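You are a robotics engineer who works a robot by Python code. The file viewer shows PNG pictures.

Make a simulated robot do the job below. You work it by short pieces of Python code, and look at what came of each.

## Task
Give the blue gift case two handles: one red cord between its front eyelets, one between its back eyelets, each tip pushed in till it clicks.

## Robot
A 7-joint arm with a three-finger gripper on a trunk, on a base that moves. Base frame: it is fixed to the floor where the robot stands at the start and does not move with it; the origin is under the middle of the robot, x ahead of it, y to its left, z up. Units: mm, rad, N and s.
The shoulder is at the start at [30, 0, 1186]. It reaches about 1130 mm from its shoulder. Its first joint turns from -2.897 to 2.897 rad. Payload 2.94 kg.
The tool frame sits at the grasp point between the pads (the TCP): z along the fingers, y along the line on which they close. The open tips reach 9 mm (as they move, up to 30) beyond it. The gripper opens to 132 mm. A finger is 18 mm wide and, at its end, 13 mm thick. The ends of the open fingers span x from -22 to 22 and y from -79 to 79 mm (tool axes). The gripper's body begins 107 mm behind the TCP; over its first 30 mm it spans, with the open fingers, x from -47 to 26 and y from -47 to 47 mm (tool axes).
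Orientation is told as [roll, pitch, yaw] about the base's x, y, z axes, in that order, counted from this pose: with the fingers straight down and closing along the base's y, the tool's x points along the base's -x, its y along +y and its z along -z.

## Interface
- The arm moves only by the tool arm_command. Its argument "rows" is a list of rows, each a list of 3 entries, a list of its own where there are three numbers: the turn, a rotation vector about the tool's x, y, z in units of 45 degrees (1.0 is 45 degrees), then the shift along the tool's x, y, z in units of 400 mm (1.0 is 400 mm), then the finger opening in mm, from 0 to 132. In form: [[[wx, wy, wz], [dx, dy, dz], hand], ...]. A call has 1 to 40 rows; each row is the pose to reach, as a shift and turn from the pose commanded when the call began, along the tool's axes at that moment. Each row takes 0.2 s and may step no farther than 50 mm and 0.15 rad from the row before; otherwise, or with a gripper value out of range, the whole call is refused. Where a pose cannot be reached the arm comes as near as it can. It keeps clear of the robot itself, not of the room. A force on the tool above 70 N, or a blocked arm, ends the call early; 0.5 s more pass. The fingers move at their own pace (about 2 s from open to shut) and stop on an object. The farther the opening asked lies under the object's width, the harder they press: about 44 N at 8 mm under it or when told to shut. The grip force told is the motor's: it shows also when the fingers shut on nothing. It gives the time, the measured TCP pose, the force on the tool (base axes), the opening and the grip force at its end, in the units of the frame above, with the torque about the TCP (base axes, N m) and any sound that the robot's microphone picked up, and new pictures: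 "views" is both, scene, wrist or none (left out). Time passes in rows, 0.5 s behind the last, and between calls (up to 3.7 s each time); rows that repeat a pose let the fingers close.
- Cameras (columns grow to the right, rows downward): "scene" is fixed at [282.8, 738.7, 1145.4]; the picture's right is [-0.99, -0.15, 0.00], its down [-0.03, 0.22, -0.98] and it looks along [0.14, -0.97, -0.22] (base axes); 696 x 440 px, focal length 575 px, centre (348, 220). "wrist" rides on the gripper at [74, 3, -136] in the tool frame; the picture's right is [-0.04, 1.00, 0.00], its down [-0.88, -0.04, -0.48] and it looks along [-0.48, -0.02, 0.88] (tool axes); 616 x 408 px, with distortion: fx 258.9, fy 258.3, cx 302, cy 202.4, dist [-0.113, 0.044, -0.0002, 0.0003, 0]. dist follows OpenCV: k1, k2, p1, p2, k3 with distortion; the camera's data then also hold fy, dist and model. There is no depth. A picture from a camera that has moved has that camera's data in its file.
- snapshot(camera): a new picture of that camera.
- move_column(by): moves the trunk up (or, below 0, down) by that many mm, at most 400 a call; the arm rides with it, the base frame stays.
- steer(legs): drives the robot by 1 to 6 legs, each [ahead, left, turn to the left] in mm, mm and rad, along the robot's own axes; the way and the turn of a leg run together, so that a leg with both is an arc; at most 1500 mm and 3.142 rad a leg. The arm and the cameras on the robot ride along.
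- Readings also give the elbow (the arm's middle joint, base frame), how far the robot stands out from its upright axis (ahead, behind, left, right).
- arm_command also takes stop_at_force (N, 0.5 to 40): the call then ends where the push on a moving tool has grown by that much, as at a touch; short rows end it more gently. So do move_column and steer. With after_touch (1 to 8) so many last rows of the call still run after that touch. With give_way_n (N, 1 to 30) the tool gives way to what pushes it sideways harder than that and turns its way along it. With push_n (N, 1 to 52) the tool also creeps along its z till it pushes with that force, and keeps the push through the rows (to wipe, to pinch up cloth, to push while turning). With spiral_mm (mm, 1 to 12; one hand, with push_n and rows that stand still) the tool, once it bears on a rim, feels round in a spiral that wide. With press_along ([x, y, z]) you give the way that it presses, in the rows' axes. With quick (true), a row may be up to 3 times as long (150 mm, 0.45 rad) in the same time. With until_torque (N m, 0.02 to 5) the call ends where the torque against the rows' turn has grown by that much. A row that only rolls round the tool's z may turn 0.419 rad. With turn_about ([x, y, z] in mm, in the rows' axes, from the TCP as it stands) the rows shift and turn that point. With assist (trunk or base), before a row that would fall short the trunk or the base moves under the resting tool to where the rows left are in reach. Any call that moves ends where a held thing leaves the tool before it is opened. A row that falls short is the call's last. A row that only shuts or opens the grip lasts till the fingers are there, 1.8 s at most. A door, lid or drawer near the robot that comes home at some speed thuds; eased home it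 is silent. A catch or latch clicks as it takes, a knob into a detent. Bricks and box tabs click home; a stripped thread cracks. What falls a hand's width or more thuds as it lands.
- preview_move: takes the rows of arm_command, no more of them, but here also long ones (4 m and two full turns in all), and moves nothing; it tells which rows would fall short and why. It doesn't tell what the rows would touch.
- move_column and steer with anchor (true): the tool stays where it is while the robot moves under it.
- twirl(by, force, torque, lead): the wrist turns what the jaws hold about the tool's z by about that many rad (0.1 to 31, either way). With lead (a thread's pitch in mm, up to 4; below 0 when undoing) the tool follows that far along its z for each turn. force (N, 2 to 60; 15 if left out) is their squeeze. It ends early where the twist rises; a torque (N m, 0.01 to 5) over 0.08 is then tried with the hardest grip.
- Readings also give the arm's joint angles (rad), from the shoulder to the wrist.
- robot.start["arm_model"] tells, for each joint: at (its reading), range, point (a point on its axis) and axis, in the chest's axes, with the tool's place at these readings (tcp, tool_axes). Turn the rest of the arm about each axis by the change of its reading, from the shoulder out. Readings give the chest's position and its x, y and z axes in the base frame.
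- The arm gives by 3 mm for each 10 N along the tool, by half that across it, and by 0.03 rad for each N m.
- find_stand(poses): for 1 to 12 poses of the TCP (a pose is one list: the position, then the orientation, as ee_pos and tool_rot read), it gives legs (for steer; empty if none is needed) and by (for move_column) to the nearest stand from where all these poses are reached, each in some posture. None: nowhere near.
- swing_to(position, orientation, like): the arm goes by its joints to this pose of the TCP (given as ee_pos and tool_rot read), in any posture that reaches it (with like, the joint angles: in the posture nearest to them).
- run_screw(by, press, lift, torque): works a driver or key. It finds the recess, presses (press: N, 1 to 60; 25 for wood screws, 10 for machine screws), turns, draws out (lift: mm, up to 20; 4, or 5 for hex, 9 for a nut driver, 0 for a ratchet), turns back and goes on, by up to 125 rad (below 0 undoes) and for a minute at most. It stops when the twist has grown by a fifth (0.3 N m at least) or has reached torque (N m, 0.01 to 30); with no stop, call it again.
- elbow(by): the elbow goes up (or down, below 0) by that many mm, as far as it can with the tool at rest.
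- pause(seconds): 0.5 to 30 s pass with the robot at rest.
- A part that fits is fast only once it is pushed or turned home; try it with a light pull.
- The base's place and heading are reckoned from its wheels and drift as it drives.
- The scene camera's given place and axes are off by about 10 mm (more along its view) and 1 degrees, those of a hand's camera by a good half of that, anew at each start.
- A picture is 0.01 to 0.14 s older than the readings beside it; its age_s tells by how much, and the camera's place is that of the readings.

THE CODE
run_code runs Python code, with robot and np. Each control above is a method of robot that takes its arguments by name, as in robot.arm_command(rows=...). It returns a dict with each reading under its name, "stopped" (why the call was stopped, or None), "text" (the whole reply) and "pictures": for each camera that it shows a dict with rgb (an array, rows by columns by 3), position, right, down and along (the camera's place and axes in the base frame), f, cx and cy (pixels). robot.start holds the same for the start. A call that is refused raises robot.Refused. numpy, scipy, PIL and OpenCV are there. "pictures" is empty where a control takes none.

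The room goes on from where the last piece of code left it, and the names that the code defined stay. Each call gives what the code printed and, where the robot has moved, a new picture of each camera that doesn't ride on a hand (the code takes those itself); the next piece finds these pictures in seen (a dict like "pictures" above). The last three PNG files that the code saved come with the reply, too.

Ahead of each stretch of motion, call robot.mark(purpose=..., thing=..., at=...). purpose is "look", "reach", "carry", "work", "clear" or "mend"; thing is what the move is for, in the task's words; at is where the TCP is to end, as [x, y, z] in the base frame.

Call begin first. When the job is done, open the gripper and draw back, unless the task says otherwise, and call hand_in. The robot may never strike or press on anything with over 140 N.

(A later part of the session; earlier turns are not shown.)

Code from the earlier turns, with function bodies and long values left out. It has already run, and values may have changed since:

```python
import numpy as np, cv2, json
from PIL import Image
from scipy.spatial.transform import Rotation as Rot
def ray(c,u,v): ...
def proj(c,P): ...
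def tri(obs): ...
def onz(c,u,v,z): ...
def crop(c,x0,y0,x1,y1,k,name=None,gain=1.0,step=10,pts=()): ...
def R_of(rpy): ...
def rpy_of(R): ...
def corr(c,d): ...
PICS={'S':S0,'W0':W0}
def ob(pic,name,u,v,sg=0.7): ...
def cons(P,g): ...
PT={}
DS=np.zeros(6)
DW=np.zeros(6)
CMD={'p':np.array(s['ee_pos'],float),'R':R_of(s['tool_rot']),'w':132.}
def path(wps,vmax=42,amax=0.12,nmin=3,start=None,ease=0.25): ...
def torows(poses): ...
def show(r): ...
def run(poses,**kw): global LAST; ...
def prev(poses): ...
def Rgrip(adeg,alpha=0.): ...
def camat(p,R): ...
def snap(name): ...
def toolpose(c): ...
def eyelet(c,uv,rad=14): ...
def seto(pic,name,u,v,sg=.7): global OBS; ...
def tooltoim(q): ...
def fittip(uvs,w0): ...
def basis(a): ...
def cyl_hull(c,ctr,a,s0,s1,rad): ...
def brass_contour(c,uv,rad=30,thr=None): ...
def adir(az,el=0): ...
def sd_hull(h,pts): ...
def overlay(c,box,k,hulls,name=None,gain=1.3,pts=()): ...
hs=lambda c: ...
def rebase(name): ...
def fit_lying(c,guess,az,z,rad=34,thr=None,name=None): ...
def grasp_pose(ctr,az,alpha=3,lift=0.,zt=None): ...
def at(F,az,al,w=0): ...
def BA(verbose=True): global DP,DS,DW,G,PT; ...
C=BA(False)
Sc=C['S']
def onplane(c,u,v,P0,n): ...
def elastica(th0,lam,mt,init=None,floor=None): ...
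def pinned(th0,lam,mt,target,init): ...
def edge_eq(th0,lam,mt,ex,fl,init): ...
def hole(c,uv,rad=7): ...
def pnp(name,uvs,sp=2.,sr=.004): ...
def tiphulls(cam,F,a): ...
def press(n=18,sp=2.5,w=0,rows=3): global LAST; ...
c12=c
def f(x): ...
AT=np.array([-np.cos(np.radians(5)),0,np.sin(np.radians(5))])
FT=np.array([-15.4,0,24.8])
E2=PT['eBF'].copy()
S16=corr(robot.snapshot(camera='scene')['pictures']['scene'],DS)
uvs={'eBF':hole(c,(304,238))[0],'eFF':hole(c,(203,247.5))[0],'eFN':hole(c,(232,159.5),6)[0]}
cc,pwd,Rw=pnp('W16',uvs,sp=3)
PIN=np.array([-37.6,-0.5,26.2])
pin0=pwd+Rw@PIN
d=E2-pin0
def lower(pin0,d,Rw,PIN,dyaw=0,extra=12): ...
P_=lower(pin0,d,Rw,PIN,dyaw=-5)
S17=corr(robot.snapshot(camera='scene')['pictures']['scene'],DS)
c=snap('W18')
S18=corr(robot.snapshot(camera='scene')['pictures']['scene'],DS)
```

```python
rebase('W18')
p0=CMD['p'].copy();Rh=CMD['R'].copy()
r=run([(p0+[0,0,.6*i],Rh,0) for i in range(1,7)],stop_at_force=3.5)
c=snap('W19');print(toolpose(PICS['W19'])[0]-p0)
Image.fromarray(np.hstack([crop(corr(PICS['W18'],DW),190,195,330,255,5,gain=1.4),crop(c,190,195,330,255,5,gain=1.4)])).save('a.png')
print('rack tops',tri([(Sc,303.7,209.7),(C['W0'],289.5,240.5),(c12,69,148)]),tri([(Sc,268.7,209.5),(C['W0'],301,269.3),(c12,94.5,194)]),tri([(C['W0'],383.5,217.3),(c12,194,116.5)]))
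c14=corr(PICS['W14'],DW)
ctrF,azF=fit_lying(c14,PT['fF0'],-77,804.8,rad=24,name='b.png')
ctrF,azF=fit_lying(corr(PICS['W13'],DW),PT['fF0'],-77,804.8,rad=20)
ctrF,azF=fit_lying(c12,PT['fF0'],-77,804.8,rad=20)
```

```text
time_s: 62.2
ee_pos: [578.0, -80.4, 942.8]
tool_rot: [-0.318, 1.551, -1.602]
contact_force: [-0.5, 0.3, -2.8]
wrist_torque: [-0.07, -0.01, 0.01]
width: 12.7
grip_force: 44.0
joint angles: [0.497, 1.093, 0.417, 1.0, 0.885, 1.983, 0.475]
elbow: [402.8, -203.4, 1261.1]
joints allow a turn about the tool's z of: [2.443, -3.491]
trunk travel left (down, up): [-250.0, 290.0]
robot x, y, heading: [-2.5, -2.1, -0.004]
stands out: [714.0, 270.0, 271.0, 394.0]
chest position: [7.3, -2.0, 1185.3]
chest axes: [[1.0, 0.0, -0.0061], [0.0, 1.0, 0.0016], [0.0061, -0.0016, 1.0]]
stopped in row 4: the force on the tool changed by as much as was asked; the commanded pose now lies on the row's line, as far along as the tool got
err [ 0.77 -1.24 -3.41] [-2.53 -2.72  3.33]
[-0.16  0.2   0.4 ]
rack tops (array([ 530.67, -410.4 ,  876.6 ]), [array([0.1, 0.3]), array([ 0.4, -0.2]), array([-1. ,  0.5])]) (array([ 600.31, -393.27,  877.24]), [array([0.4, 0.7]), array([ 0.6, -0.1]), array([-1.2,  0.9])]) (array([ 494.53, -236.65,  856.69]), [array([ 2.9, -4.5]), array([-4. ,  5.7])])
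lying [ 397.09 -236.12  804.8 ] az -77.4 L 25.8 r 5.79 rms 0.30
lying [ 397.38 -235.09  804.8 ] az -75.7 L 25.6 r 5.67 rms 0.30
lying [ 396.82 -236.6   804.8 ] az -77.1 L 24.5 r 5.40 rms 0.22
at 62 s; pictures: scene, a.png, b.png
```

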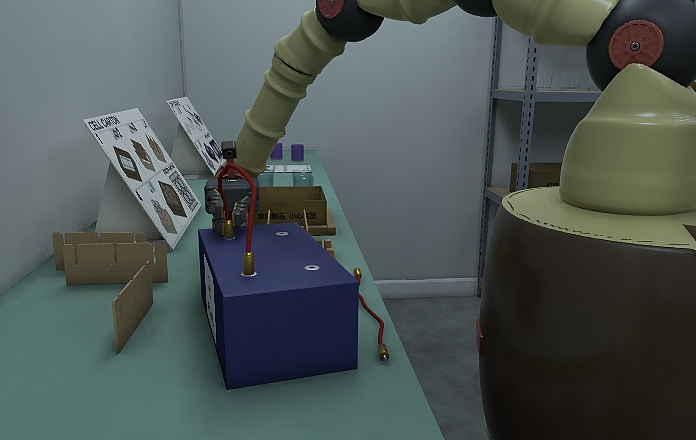

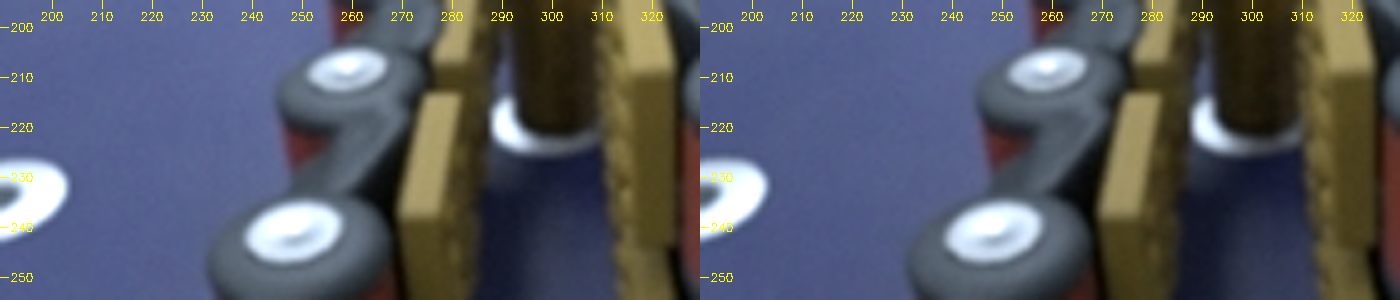

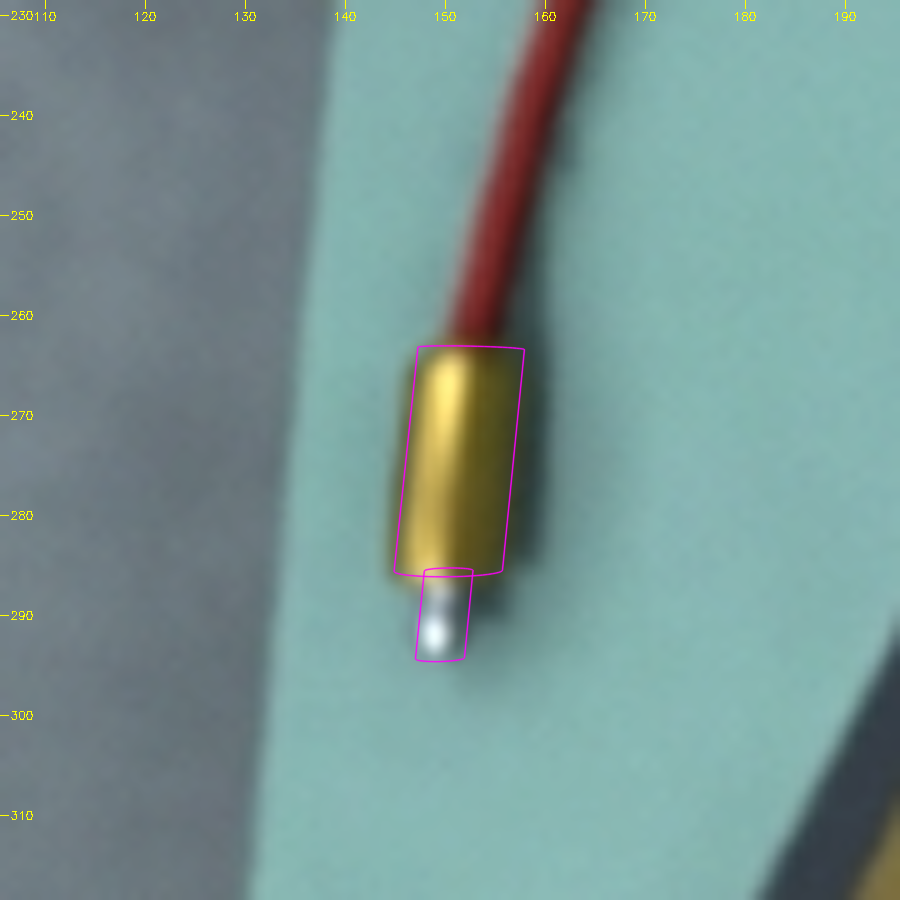

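```python
rebase('W19');p0=CMD['p'].copy();Rh=CMD['R'].copy()
OFF=11.6
ctrF=np.array([397.,-236.,804.8]);azF=-77
pg,Rg=grasp_pose(ctrF,azF,lift=13);print(pg)
robot.mark(purpose='clear',thing='back cord\'s right tip',at=(p0-Rh[:,2]*32+[0,0,16]).tolist())
st=(p0,Rh,30)
P_=[st]+path([(p0-Rh[:,2]*32+[0,0,16],Rgrip(-73,-82),30),((520,-190,995),Rgrip(-75,-45),30),((415,-226,935),Rgrip(-77,-6),28),(pg,Rg,26)],start=st,amax=.125,vmax=34,ease=.22)
print(len(P_));prev(P_)
for p,R,w in P_: print(np.round(p+R[:,2]*30),end='')
```

```text
[ 394.1  -223.43  842.61]
19
every row is in reach
[569. -50. 942.][571. -55. 945.][575. -67. 950.][577. -84. 956.][ 573. -103.  962.][ 562. -123.  969.][ 547. -140.  973.][ 531. -156.  975.][ 515. -169.  974.][ 497. -182.  968.][ 476. -195.  958.][ 454. -206.  945.][ 434. -216.  929.][ 418. -222.  911.][ 408. -224.  889.][ 401. -225.  860.][ 397. -225.  835.][ 395. -225.  819.][ 394. -225.  813.]
at 62 s; pictures: scene
```

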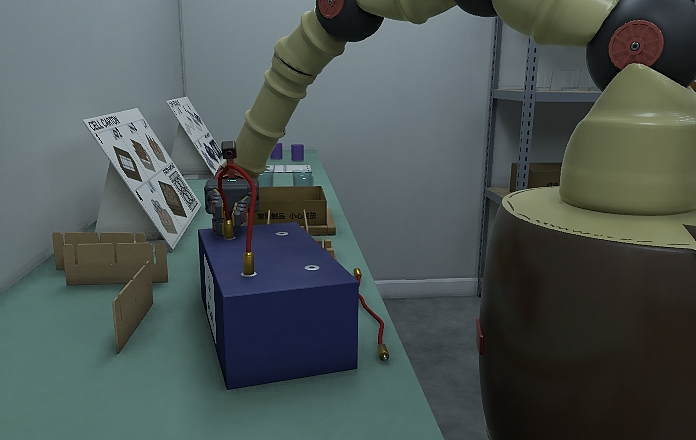

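```python
r=run([st])
robot.mark(purpose='reach',thing='right tip of the front red cord',at=[394,-223,830])
r=run(P_[1:])
c=snap('W20');rebase('W20')
ctr3,az3=fit_lying(c,ctrF,azF,804.8,name='b.png')
print('in tool',CMD['R'].T@(ctr3-CMD['p']),CMD['p'])
crop(c,0,0,616,408,2,'a.png',gain=1.3,step=50)
```

```text
time_s: 63.1
ee_pos: [578.2, -80.7, 943.1]
tool_rot: [-0.374, 1.554, -1.66]
contact_force: [0.1, 0.3, 0.0]
mean force: [-0.37, 0.28, -0.89]
wrist_torque: [0.03, 0.01, 0.01]
width: 30.2
grip_force: 0.0
joint angles: [0.497, 1.093, 0.417, 0.998, 0.885, 1.984, 0.476]
elbow: [402.3, -202.3, 1262.3]
joints allow a turn about the tool's z of: [2.443, -3.491]
trunk travel left (down, up): [-250.0, 290.0]
robot x, y, heading: [-2.5, -2.1, -0.004]
stands out: [714.0, 270.0, 271.0, 394.0]
chest position: [7.1, -2.1, 1185.3]
chest axes: [[1.0, 0.0, -0.0059], [0.0, 1.0, 0.0017], [0.0059, -0.0017, 1.0]]
err [ 1.13 -1.74  0.09] [1.35 0.44 2.62]
time_s: 67.3
ee_pos: [395.3, -222.5, 843.3]
tool_rot: [0.008, -0.055, -1.339]
contact_force: [0.1, -0.7, -0.5]
wrist_torque: [0.03, 0.0, -0.02]
width: 25.6
grip_force: 0.1
joint angles: [0.529, 0.14, 0.869, 1.808, -0.126, 0.281, 0.93]
elbow: [240.0, -120.2, 1493.5]
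joints allow a turn about the tool's z of: [2.094, -4.014]
trunk travel left (down, up): [-250.0, 290.0]
robot x, y, heading: [-2.5, -2.1, -0.004]
stands out: [452.0, 270.0, 273.0, 270.0]
chest position: [4.5, -1.6, 1185.0]
chest axes: [[1.0, 0.0, -0.0034], [0.0, 1.0, 0.0009], [0.0034, -0.0009, 1.0]]
err [1.2  0.93 0.69] [-0.75 -8.38  5.33]
lying [ 398.71 -238.58  804.8 ] az -77.4 L 24.0 r 5.57 rms 0.21
in tool [-13.01  -1.77  38.53] [ 396.62 -223.63  842.6 ]
at 67 s; pictures: scene, b.png, a.png
```

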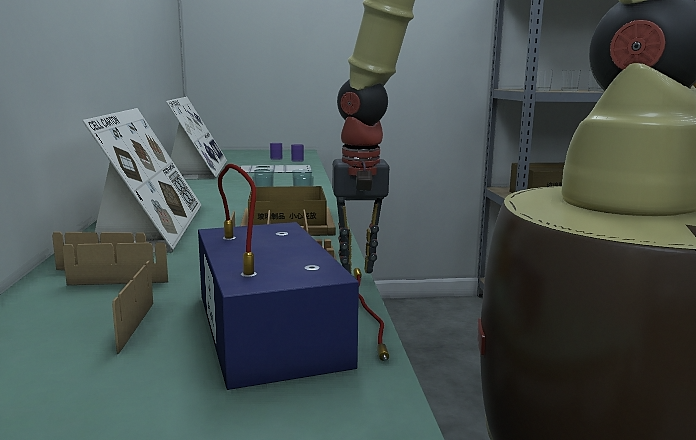

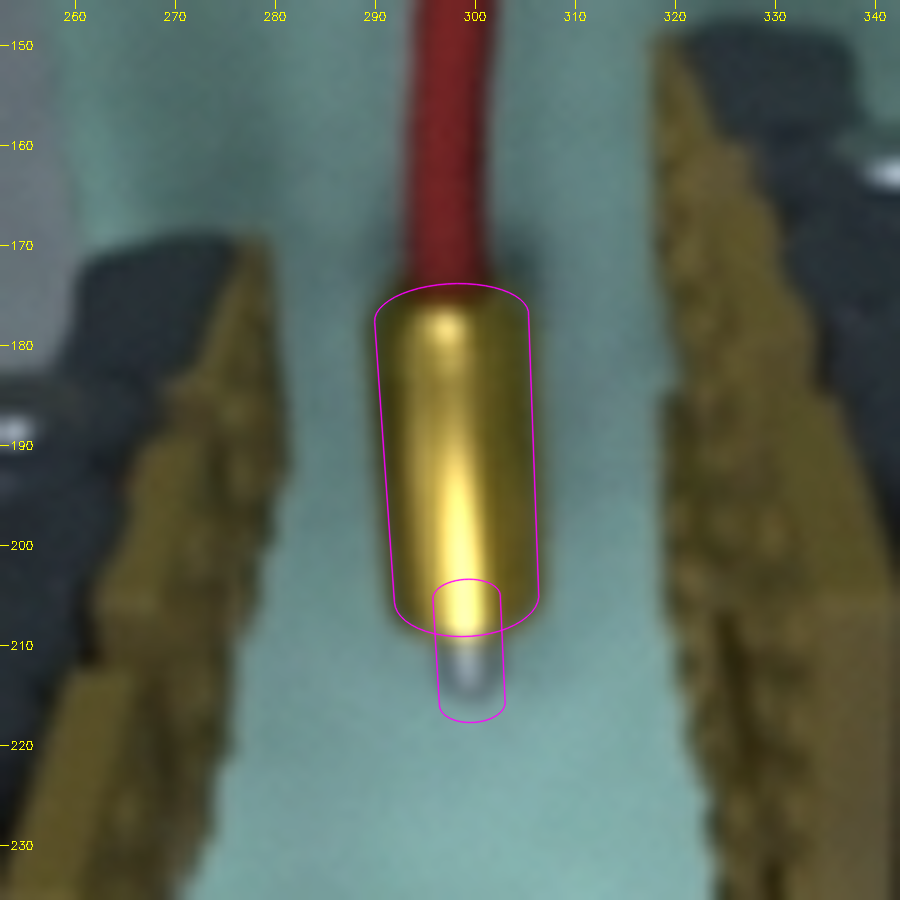

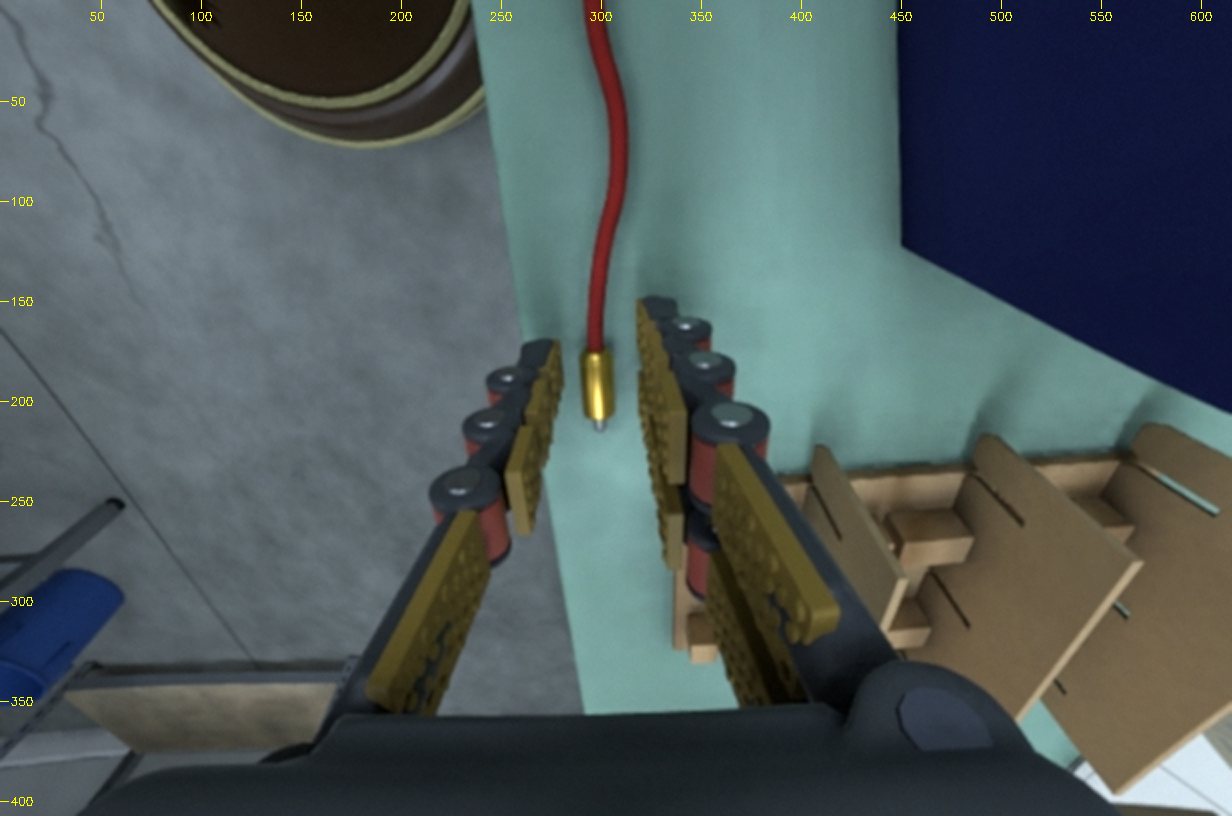

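```python
OFF=12.0
p,R=grasp_pose(ctr3,az3,lift=5);print(p-CMD['p'])
z0=CMD['p'][2];q0=CMD['p'].copy()
zs=[2.5,5.5,8]+list(np.arange(9.2,17,1.1))
poses=[(np.array([*(q0[:2]+(p[:2]-q0[:2])*min(1,z/8)),z0-z]),R,26) for z in zs]
pl=poses[-1][0]
poses+=[(pl+[0,0,-.3],R,18),(pl+[0,0,-.3],R,0),(pl+[0,0,-.3],R,0)]
r=run(poses,stop_at_force=2.5,after_touch=3)
c=snap('W21');rebase('W21');print(CMD['p'])
CT=camat(np.zeros(3),np.eye(3));CT['rgb']=c['rgb']
AT=np.array([-np.cos(np.radians(3)),0,np.sin(np.radians(3))]);FT=np.array([-12,0,26.])
overlay(CT,(260,150,345,240),10,tiphulls(CT,FT,AT),'b.png',gain=1.5)
```

```text
[-0.81 -1.97 -7.99]
time_s: 71.0
ee_pos: [394.7, -224.7, 830.6]
tool_rot: [-0.011, -0.061, -1.354]
contact_force: [-0.6, -0.5, -0.3]
wrist_torque: [-0.06, 0.01, 0.0]
width: 12.7
grip_force: 43.6
joint angles: [0.525, 0.166, 0.888, 1.78, -0.18, 0.276, 1.002]
elbow: [246.2, -126.3, 1481.0]
joints allow a turn about the tool's z of: [2.094, -4.189]
a touch in row 9; it went on from row 12
trunk travel left (down, up): [-250.0, 290.0]
robot x, y, heading: [-2.5, -2.1, -0.004]
stands out: [454.0, 270.0, 273.0, 270.0]
chest position: [4.7, -1.6, 1185.0]
chest axes: [[1.0, 0.0, -0.0035], [0.0, 1.0, 0.0008], [0.0035, -0.0008, 1.0]]
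err [-1.11  0.9   5.2 ] [-10.82   8.85  -4.09]
[ 394.89 -225.2   829.48]
at 71 s; pictures: scene, b.png
```

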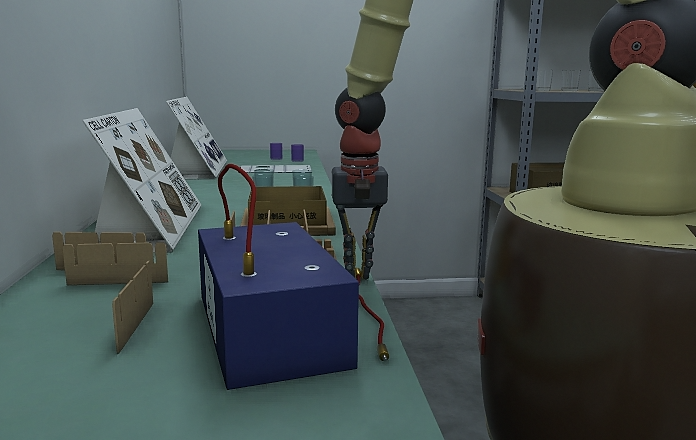

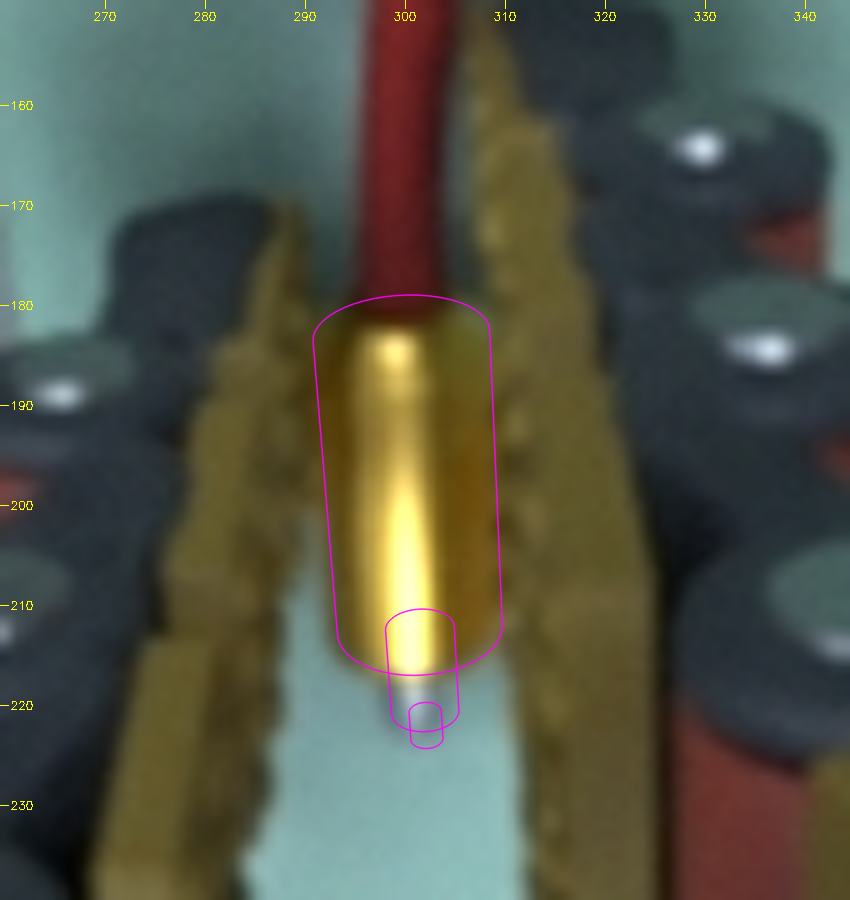

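```python
FT=np.array([-12.7,-0.3,26.3]);E3=PT['eFF'].copy()
F0=CMD['p']+CMD['R']@FT
robot.mark(purpose='carry',thing='front red cord, right tip to the front right eyelet',at=at((E3[0],E3[1],925),-72,-85)[0].tolist())
aim=E3+[0,3.0,1.5]   # the arm reads about 3 mm to the left of where it is in this posture
wps=[at(F0+[-2,8,55],-77,0),at((386,-170,1000),-77,-38),at((405,-135,1100),-75,-56),at((470,-106,1102),-70,-67),at((aim[0],aim[1],1050),-68,-75),at((aim[0],aim[1],1000),-69,-81),at((aim[0],aim[1],E3[2]+22+15),-71,-85)]
P_=path(wps,vmax=26,amax=.1,ease=.25);print(len(P_));prev(P_)
```

```text
28
every row is in reach
at 71 s; pictures: scene
```

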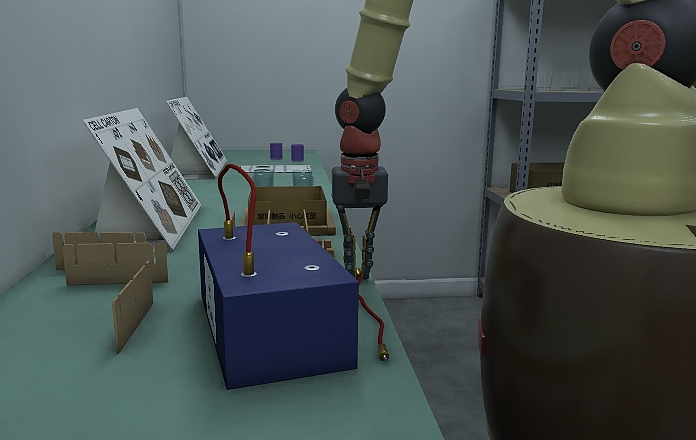

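```python
wps1=wps[:4]+[at((aim[0],aim[1],1066),-68,-73)]
r=run(path(wps1,vmax=30,amax=.1,ease=.28))
c=snap('W22');S22=corr(robot.snapshot(camera='scene')['pictures']['scene'],DS)
crop(c,0,0,616,408,2,'a.png',gain=1.3,step=50,pts=[proj(c,PT[n]) for n in ('eFN','eBN','eFF','eBF')])
crop(S22,180,60,390,310,4,'b.png',gain=1.5)
```

```text
time_s: 75.8
ee_pos: [506.4, -111.5, 1086.5]
tool_rot: [-0.01, 1.278, -1.201]
contact_force: [0.5, -0.1, 0.0]
wrist_torque: [0.05, 0.0, 0.0]
width: 12.7
grip_force: 44.2
joint angles: [0.552, 0.634, 0.436, 1.309, 0.646, 1.895, 0.45]
elbow: [324.7, -184.0, 1438.3]
joints allow a turn about the tool's z of: [2.443, -3.491]
trunk travel left (down, up): [-250.0, 290.0]
robot x, y, heading: [-2.5, -2.1, -0.004]
stands out: [666.0, 270.0, 271.0, 413.0]
chest position: [6.9, -1.6, 1184.6]
chest axes: [[1.0, 0.0, -0.005], [0.0, 1.0, 0.0015], [0.005, -0.0015, 1.0]]
err [-0.53  0.38  0.67] [ 2.57  4.14 -4.61]
at 76 s; pictures: scene, a.png, b.png
```

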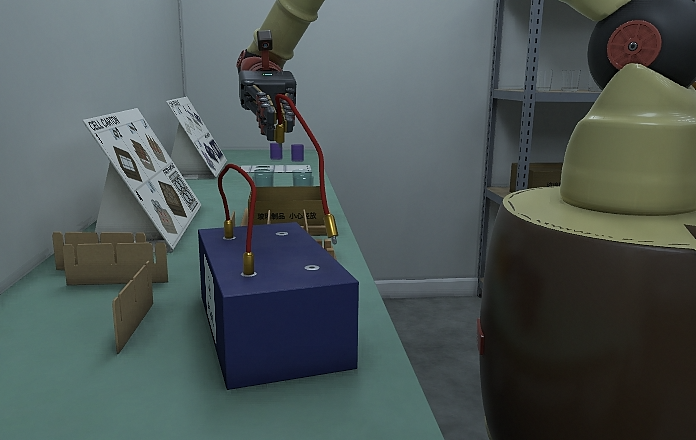

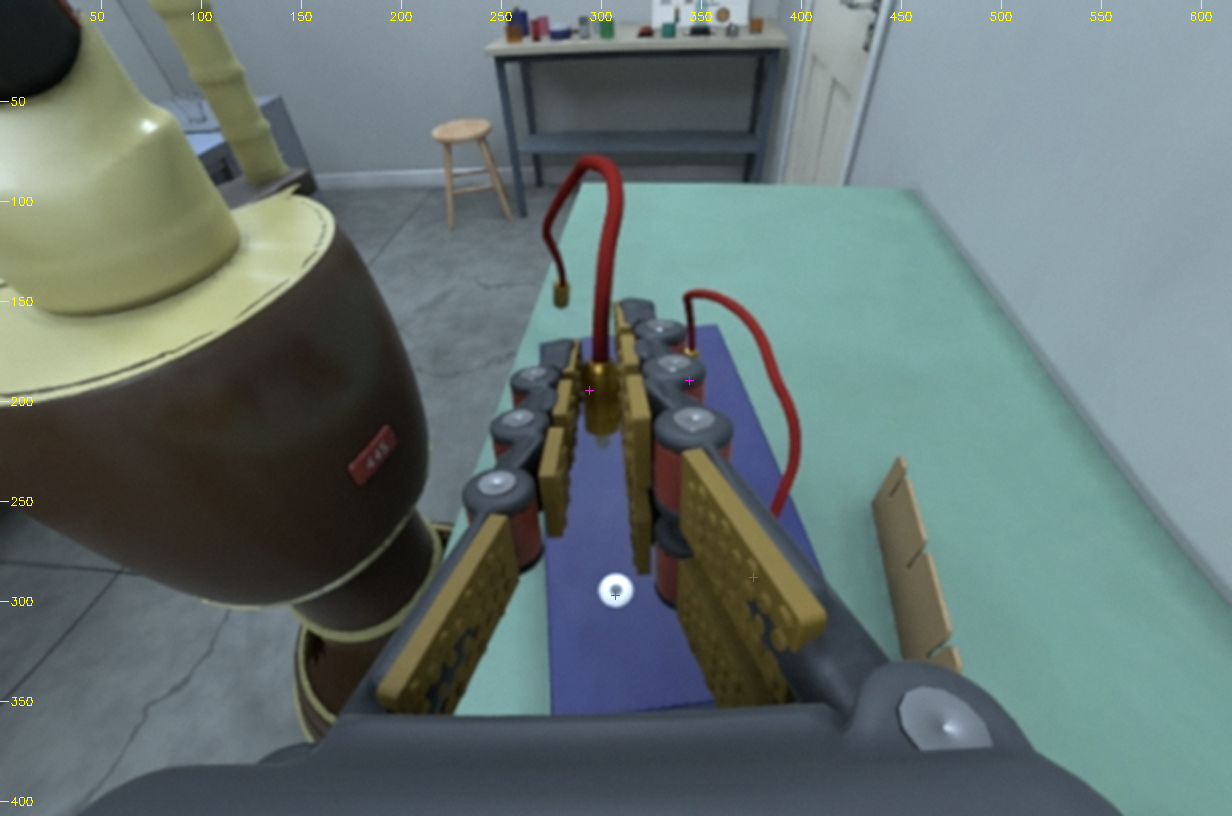

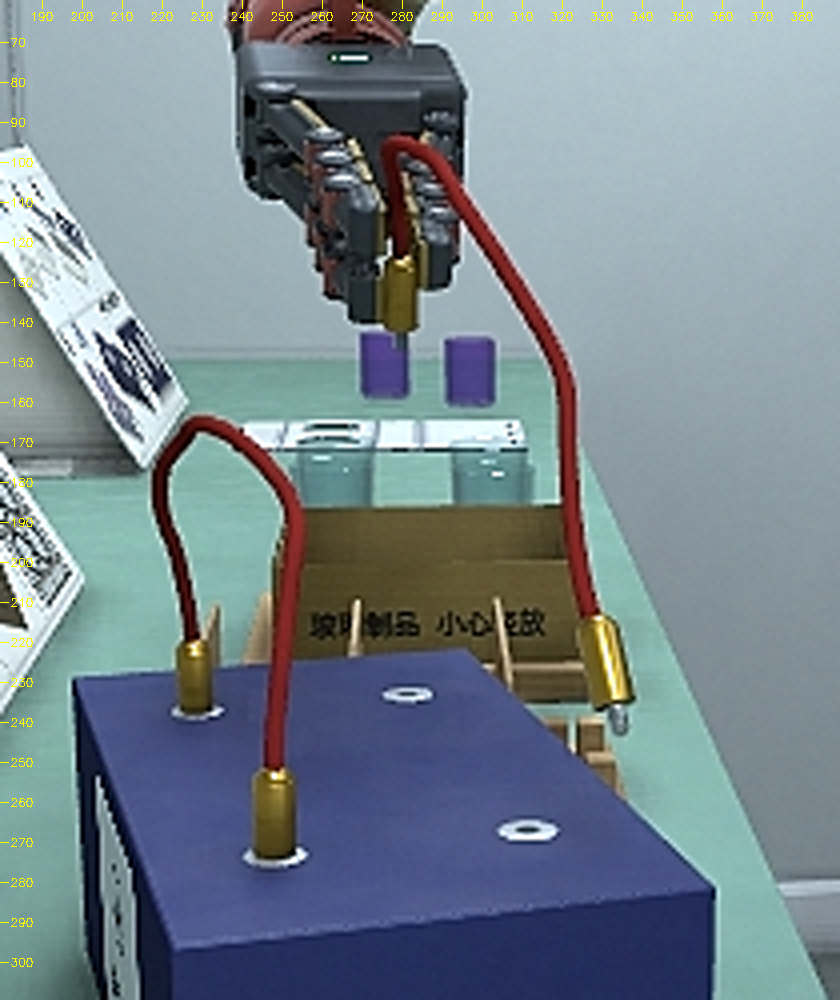

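```python
Pf,res=tri([(S22,331,225),(c,280,146.3)]);print(Pf,res)
U=(PT['eFN']-PT['eFF']);U/=np.linalg.norm(U);V=np.array([U[1],-U[0],0])
print('u,v',(Pf-E3)@U,(Pf-E3)@V,'az',np.degrees(np.arctan2(*(Pf-E3)[1::-1])),np.linalg.norm((Pf-E3)[:2]))
print(tri([(S22,334.3,242),(c,280.3,153)]))
e=hole(c,(307,294.7))[0];print(onz(c,*e,E3[2])-E3)
```

```text
[390.83  87.94 977.58] [array([ 0.8, -0.3]), array([0.6, 0.2])]
u,v 212.0184601932086 -13.120639473100107 az 120.49183733485653 212.4304580879423
(array([385.62,  95.66, 959.2 ]), [array([ 0.7, -0.3]), array([0.5, 0.2])])
[-0.84  3.39  0.  ]
at 76 s; pictures: none, as the robot has not moved
```

```python
rebase('W22');aim=E3+[-0.5,3.2,0]
wps=[at((aim[0],aim[1],1040),-79,-74),at((aim[0],aim[1],1000),-80,-79),at((aim[0],aim[1],E3[2]+22+14),-80,-85)]
r=run(path(wps,vmax=15,amax=.055,ease=.3))
c=snap('W23');S23=corr(robot.snapshot(camera='scene')['pictures']['scene'],DS)
crop(c,0,0,616,408,2,'a.png',gain=1.3,step=50,pts=[proj(c,PT[n]) for n in ('eFN','eBN','eFF','eBF')])
CT['rgb']=c['rgb']
Image.fromarray(np.hstack([overlay(CT,(265,165,340,255),10,tiphulls(CT,FT,AT),gain=1.4),crop(S23,235,165,335,315,6,gain=1.6)])).save('b.png')
```

```text
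time_s: 82.8
ee_pos: [504.1, -118.0, 964.1]
tool_rot: [0.024, 1.478, -1.37]
contact_force: [-0.4, 0.5, -0.2]
wrist_torque: [-0.03, 0.04, -0.04]
width: 12.7
grip_force: 43.7
joint angles: [0.635, 0.873, 0.51, 1.239, 0.796, 1.85, 0.358]
elbow: [351.0, -237.2, 1331.5]
joints allow a turn about the tool's z of: [2.618, -3.491]
trunk travel left (down, up): [-250.0, 290.0]
robot x, y, heading: [-2.5, -2.1, -0.004]
stands out: [607.0, 270.0, 270.0, 438.0]
chest position: [6.8, -2.8, 1185.1]
chest axes: [[1.0, 0.0, -0.0052], [0.0, 1.0, 0.0021], [0.0052, -0.0021, 1.0]]
err [ 1.33 -1.43  0.02] [-5.03 -3.15  2.36]
at 83 s; pictures: scene, a.png, b.png
```

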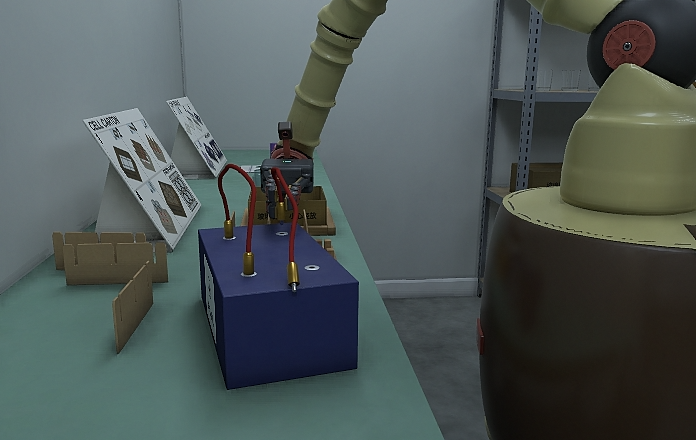

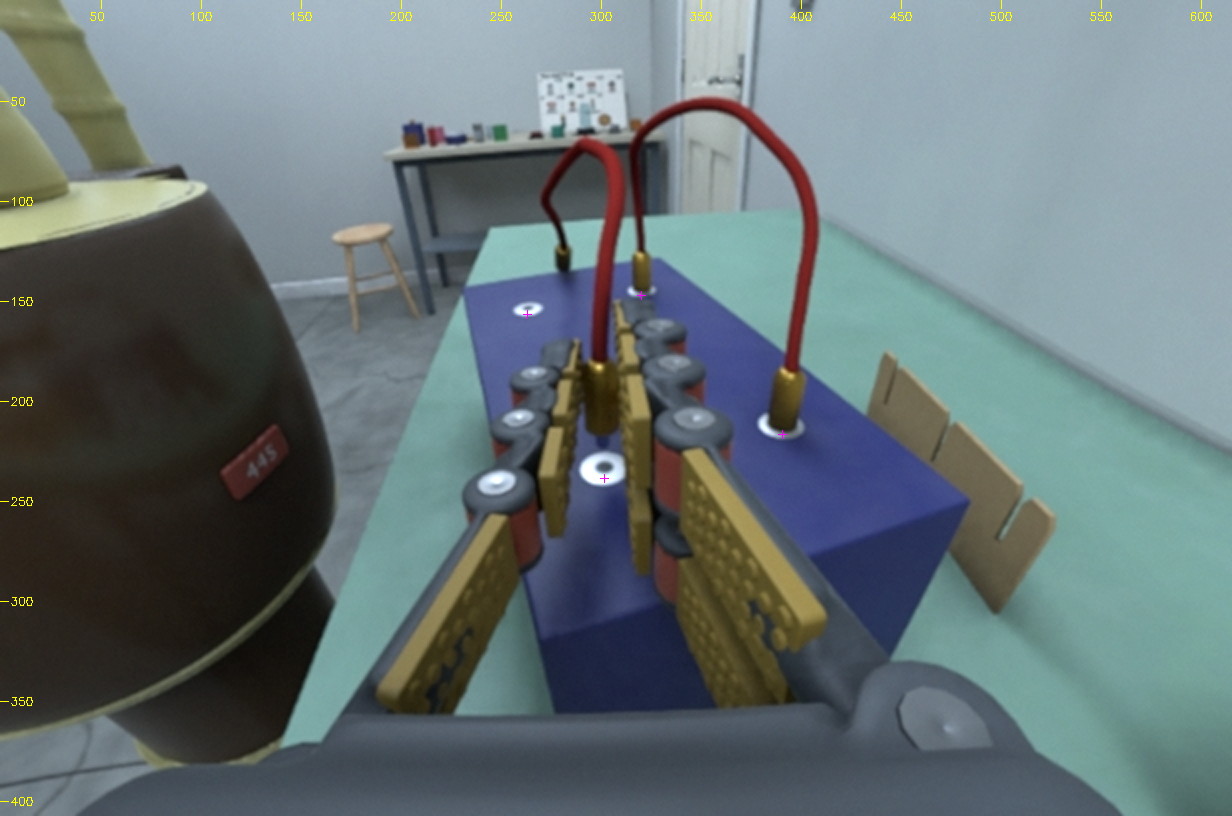

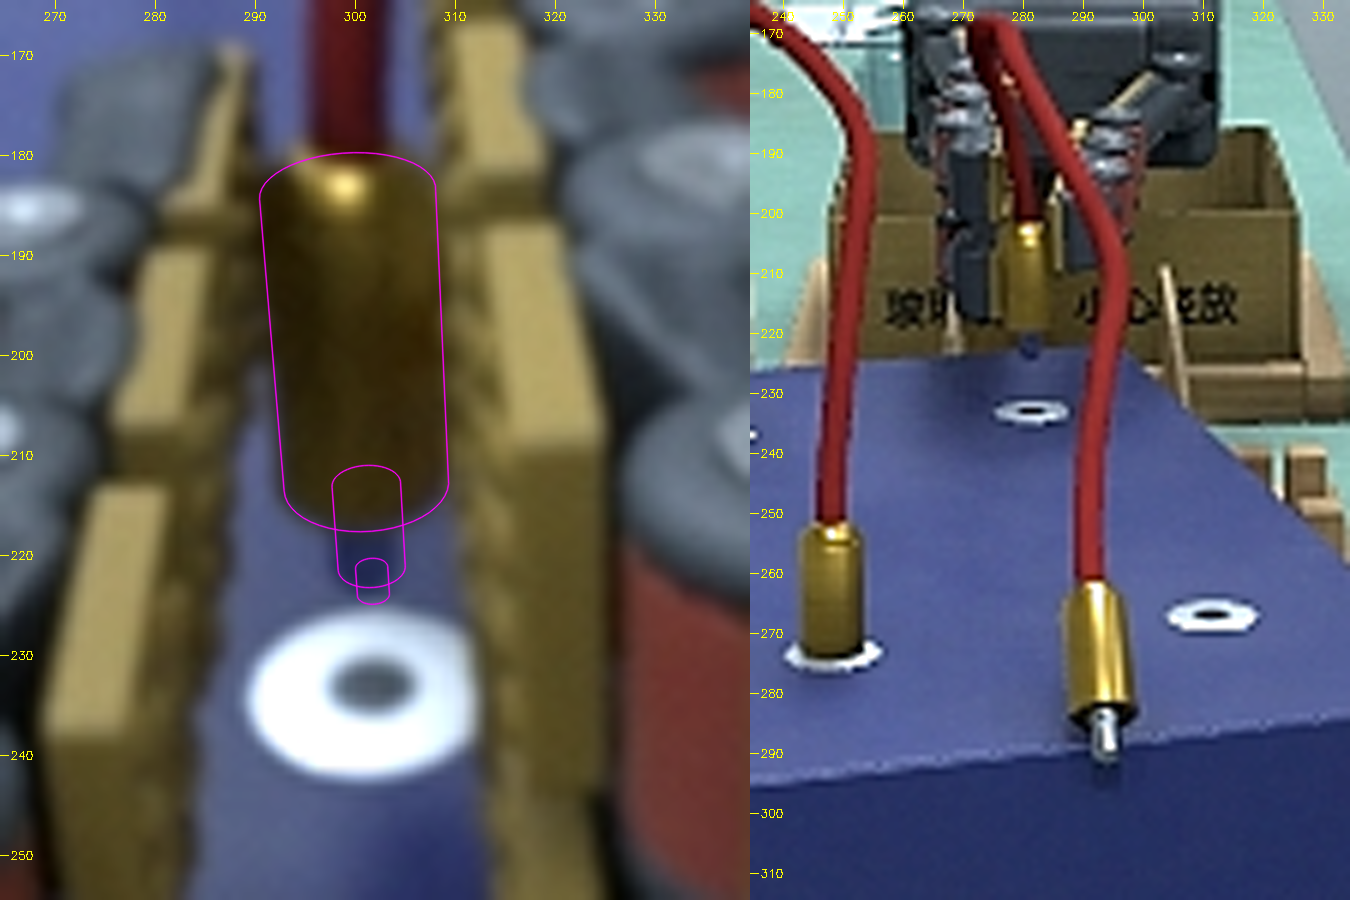

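```python
uvs={'eFF':hole(c,(301.6,233))[0],'eFN':hole(c,(263.7,153.7),6)[0]};print(uvs)
Image.fromarray(np.hstack([crop(c,220,115,345,165,6,gain=1.4),crop(c,375,205,500,255,6,gain=1.4)])).save('a.png')
uvs.update(cBF=np.array([484.5,250,1.]),cFN=np.array([231,143,1.]),cBN=np.array([329,128.5,1.]),cFF=np.array([269.5,319,1.2]),eBF=np.array([390.3,211.7,.8]))
cc,pwd,Rw=pnp('W23',uvs,sp=3)
PIN=FT+AT*22
print('eyelet in tool',Rw.T@(E3-pwd),'pin',PIN,'down in tool',Rw.T@[0,0,-1],'d',E3-(pwd+Rw@PIN))
overlay(S23,(255,185,315,245),15,tiphulls(S23,pwd+Rw@FT,Rw@AT),'b.png',gain=1.8,pts=[proj(S23,pwd+Rw@np.array(q)) for q in ([-22,6.3,29.3],[-22,18,29.3],[-9,-6.3,29.3],[-9,-18,29.3])])
```

```text
{'eFF': array([301.93, 233.06]), 'eFN': array([263.52, 153.49])}
pnp d [-0.16  4.05 -1.35] [-1.44  0.09 -2.4 ] res [-0.19  0.16  0.52  0.01 -0.07 -0.83 -0.76  0.16 -0.21 -0.12  0.1   0.63  0.02 -0.03] tool at [ 503.79 -121.82  961.83] read [ 503.46 -118.34  964.64]
eyelet in tool [-46.    -0.83  31.54] pin [-34.67  -0.3   27.45] down in tool [-1.   -0.01  0.09] d [ -0.97   2.91 -11.66]
at 83 s; pictures: a.png, b.png
```

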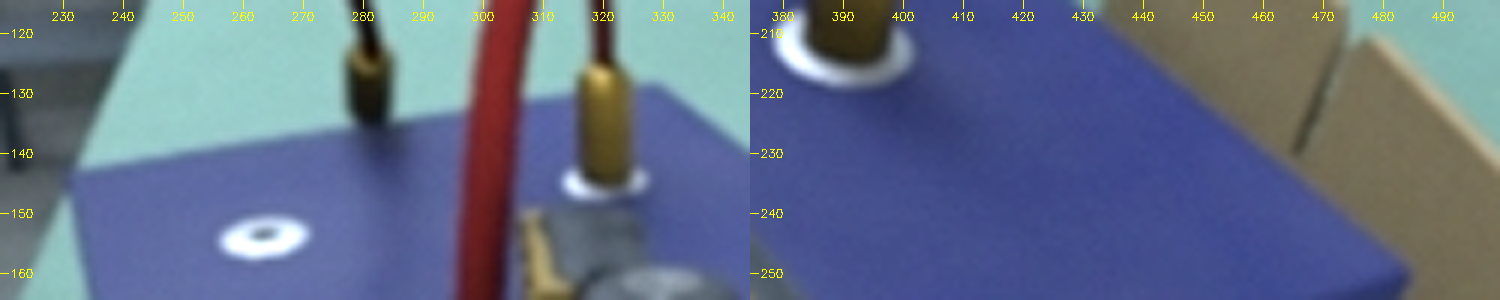

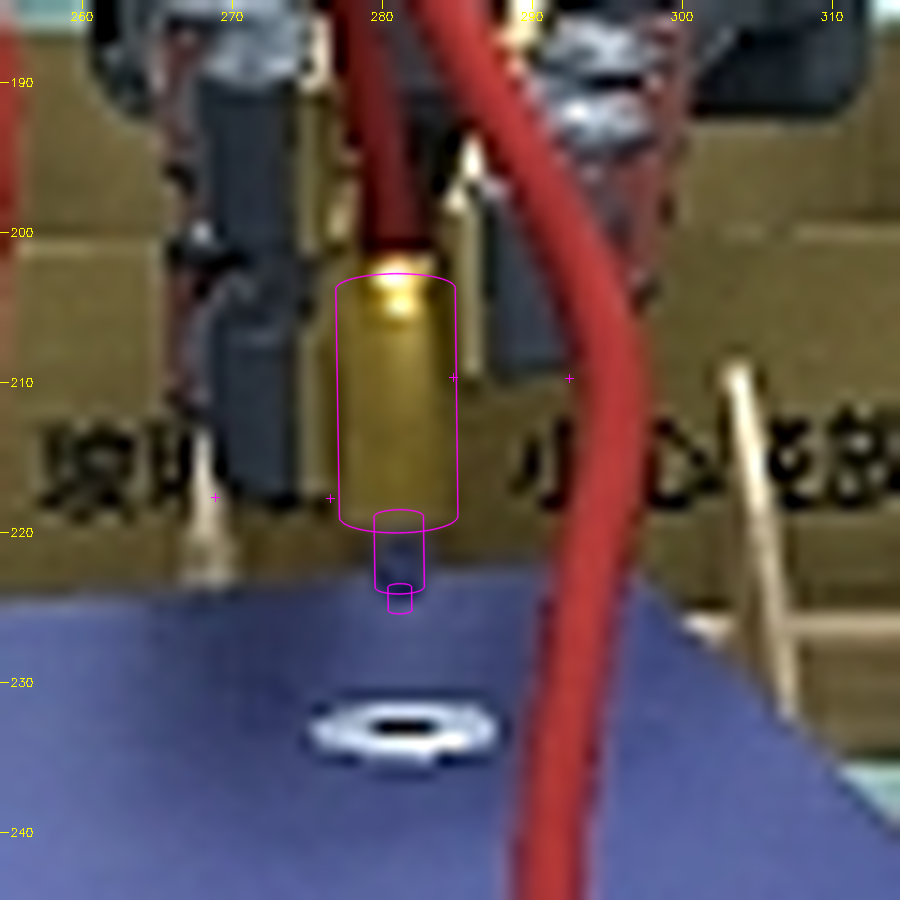

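```python
CMD['p'],CMD['R']=pwd.copy(),Rw.copy()
PIN=np.array([-34.4,-0.5,27.7]);pin0=pwd+Rw@PIN;d=E3-pin0;print(d)
robot.mark(purpose='work',thing='push the front cord\'s right tip into the front right eyelet',at=(pwd+d+[0,0,-10]).tolist())
r=run(lower(pin0,d,Rw,PIN),stop_at_force=5)
c=snap('W24');S24=corr(robot.snapshot(camera='scene')['pictures']['scene'],DS)
Image.fromarray(np.hstack([crop(c,265,165,340,255,10,gain=1.4),crop(S24,255,185,315,245,15,gain=1.8)])).save('b.png')
```

```text
[ -0.73   2.68 -11.9 ]
time_s: 85.5
ee_pos: [503.3, -115.9, 947.5]
tool_rot: [0.025, 1.477, -1.37]
contact_force: [1.2, 0.9, -2.5]
wrist_torque: [-0.1, -0.03, -0.01]
width: 12.7
grip_force: 43.9
joint angles: [0.632, 0.899, 0.515, 1.225, 0.794, 1.834, 0.346]
elbow: [353.3, -237.0, 1322.3]
joints allow a turn about the tool's z of: [2.618, -3.491]
trunk travel left (down, up): [-250.0, 290.0]
robot x, y, heading: [-2.5, -2.1, -0.004]
stands out: [606.0, 270.0, 271.0, 435.0]
chest position: [7.0, -2.7, 1185.0]
chest axes: [[1.0, 0.0, -0.0054], [0.0, 1.0, 0.002], [0.0054, -0.002, 1.0]]
stopped in row 11: the force on the tool changed by as much as was asked; the commanded pose now lies on the row's line, as far along as the tool got
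err [0.23 3.24 8.07] [-2.8   3.43  4.15]
at 86 s; pictures: scene, b.png
```

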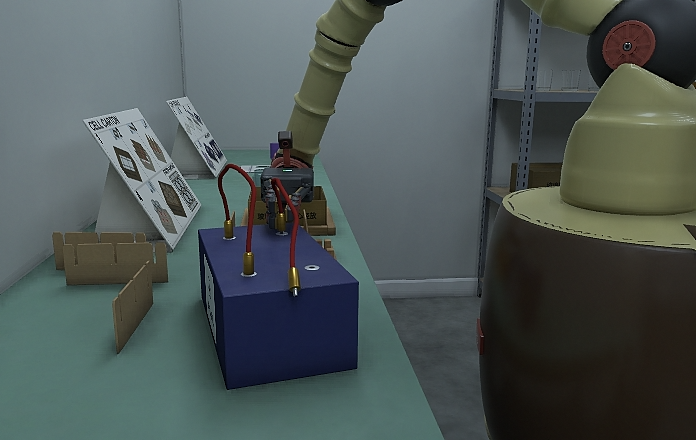

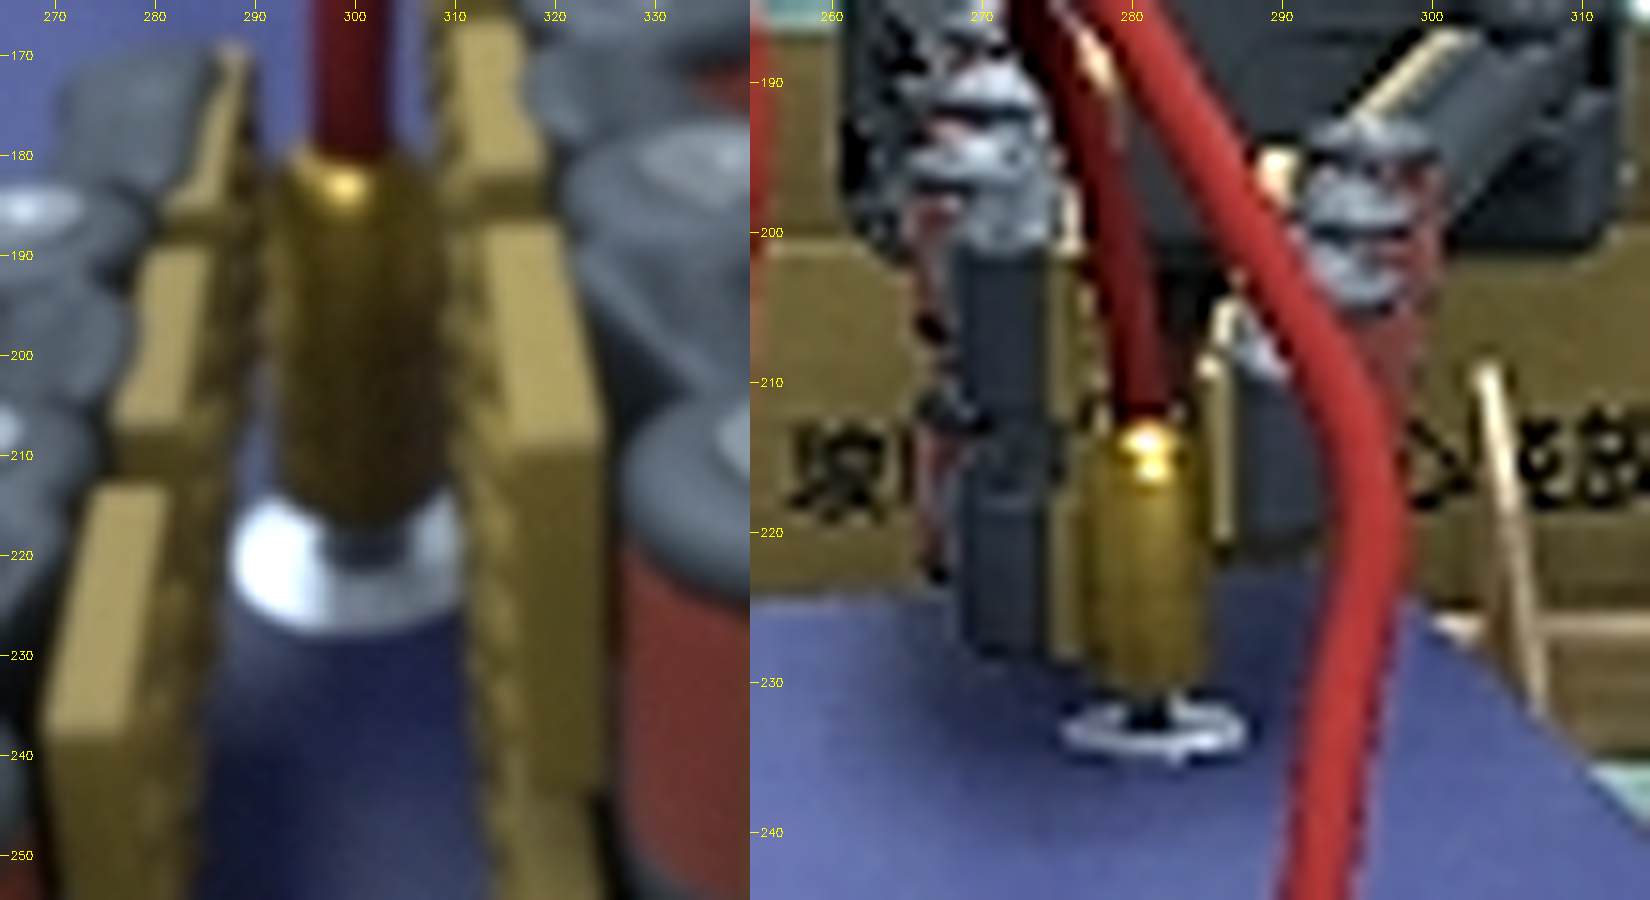

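```python
rebase('W24');p0=CMD['p'].copy();Rh=CMD['R'].copy()
r=run([(p0+[0,0,-1.3*i],Rh,0) for i in range(1,13)],stop_at_force=21)
c=snap('W25');S25=corr(robot.snapshot(camera='scene')['pictures']['scene'],DS)
Image.fromarray(np.hstack([crop(c,265,165,340,255,10,gain=1.4),crop(S25,255,185,315,245,15,gain=1.8)])).save('b.png')
```

```text
time_s: 88.7
ee_pos: [503.7, -116.2, 942.9]
tool_rot: [0.052, 1.491, -1.336]
contact_force: [-1.4, -1.0, 2.8]
wrist_torque: [0.07, 0.0, 0.0]
width: 12.7
grip_force: 44.5
joint angles: [0.63, 0.925, 0.51, 1.206, 0.794, 1.848, 0.342]
elbow: [356.3, -236.4, 1310.7]
joints allow a turn about the tool's z of: [2.618, -3.491]
trunk travel left (down, up): [-250.0, 290.0]
robot x, y, heading: [-2.5, -2.1, -0.004]
stands out: [608.0, 270.0, 270.0, 435.0]
chest position: [5.7, -3.5, 1185.1]
chest axes: [[1.0, -0.0001, -0.0048], [0.0001, 1.0, 0.0022], [0.0048, -0.0022, 1.0]]
heard: snap
stopped in row 12: the force on the tool changed by as much as was asked; the commanded pose now lies on the row's line, as far along as the tool got
err [-0.24 -0.33 10.35] [12.6   2.   10.72]
at 89 s; pictures: scene, b.png
```

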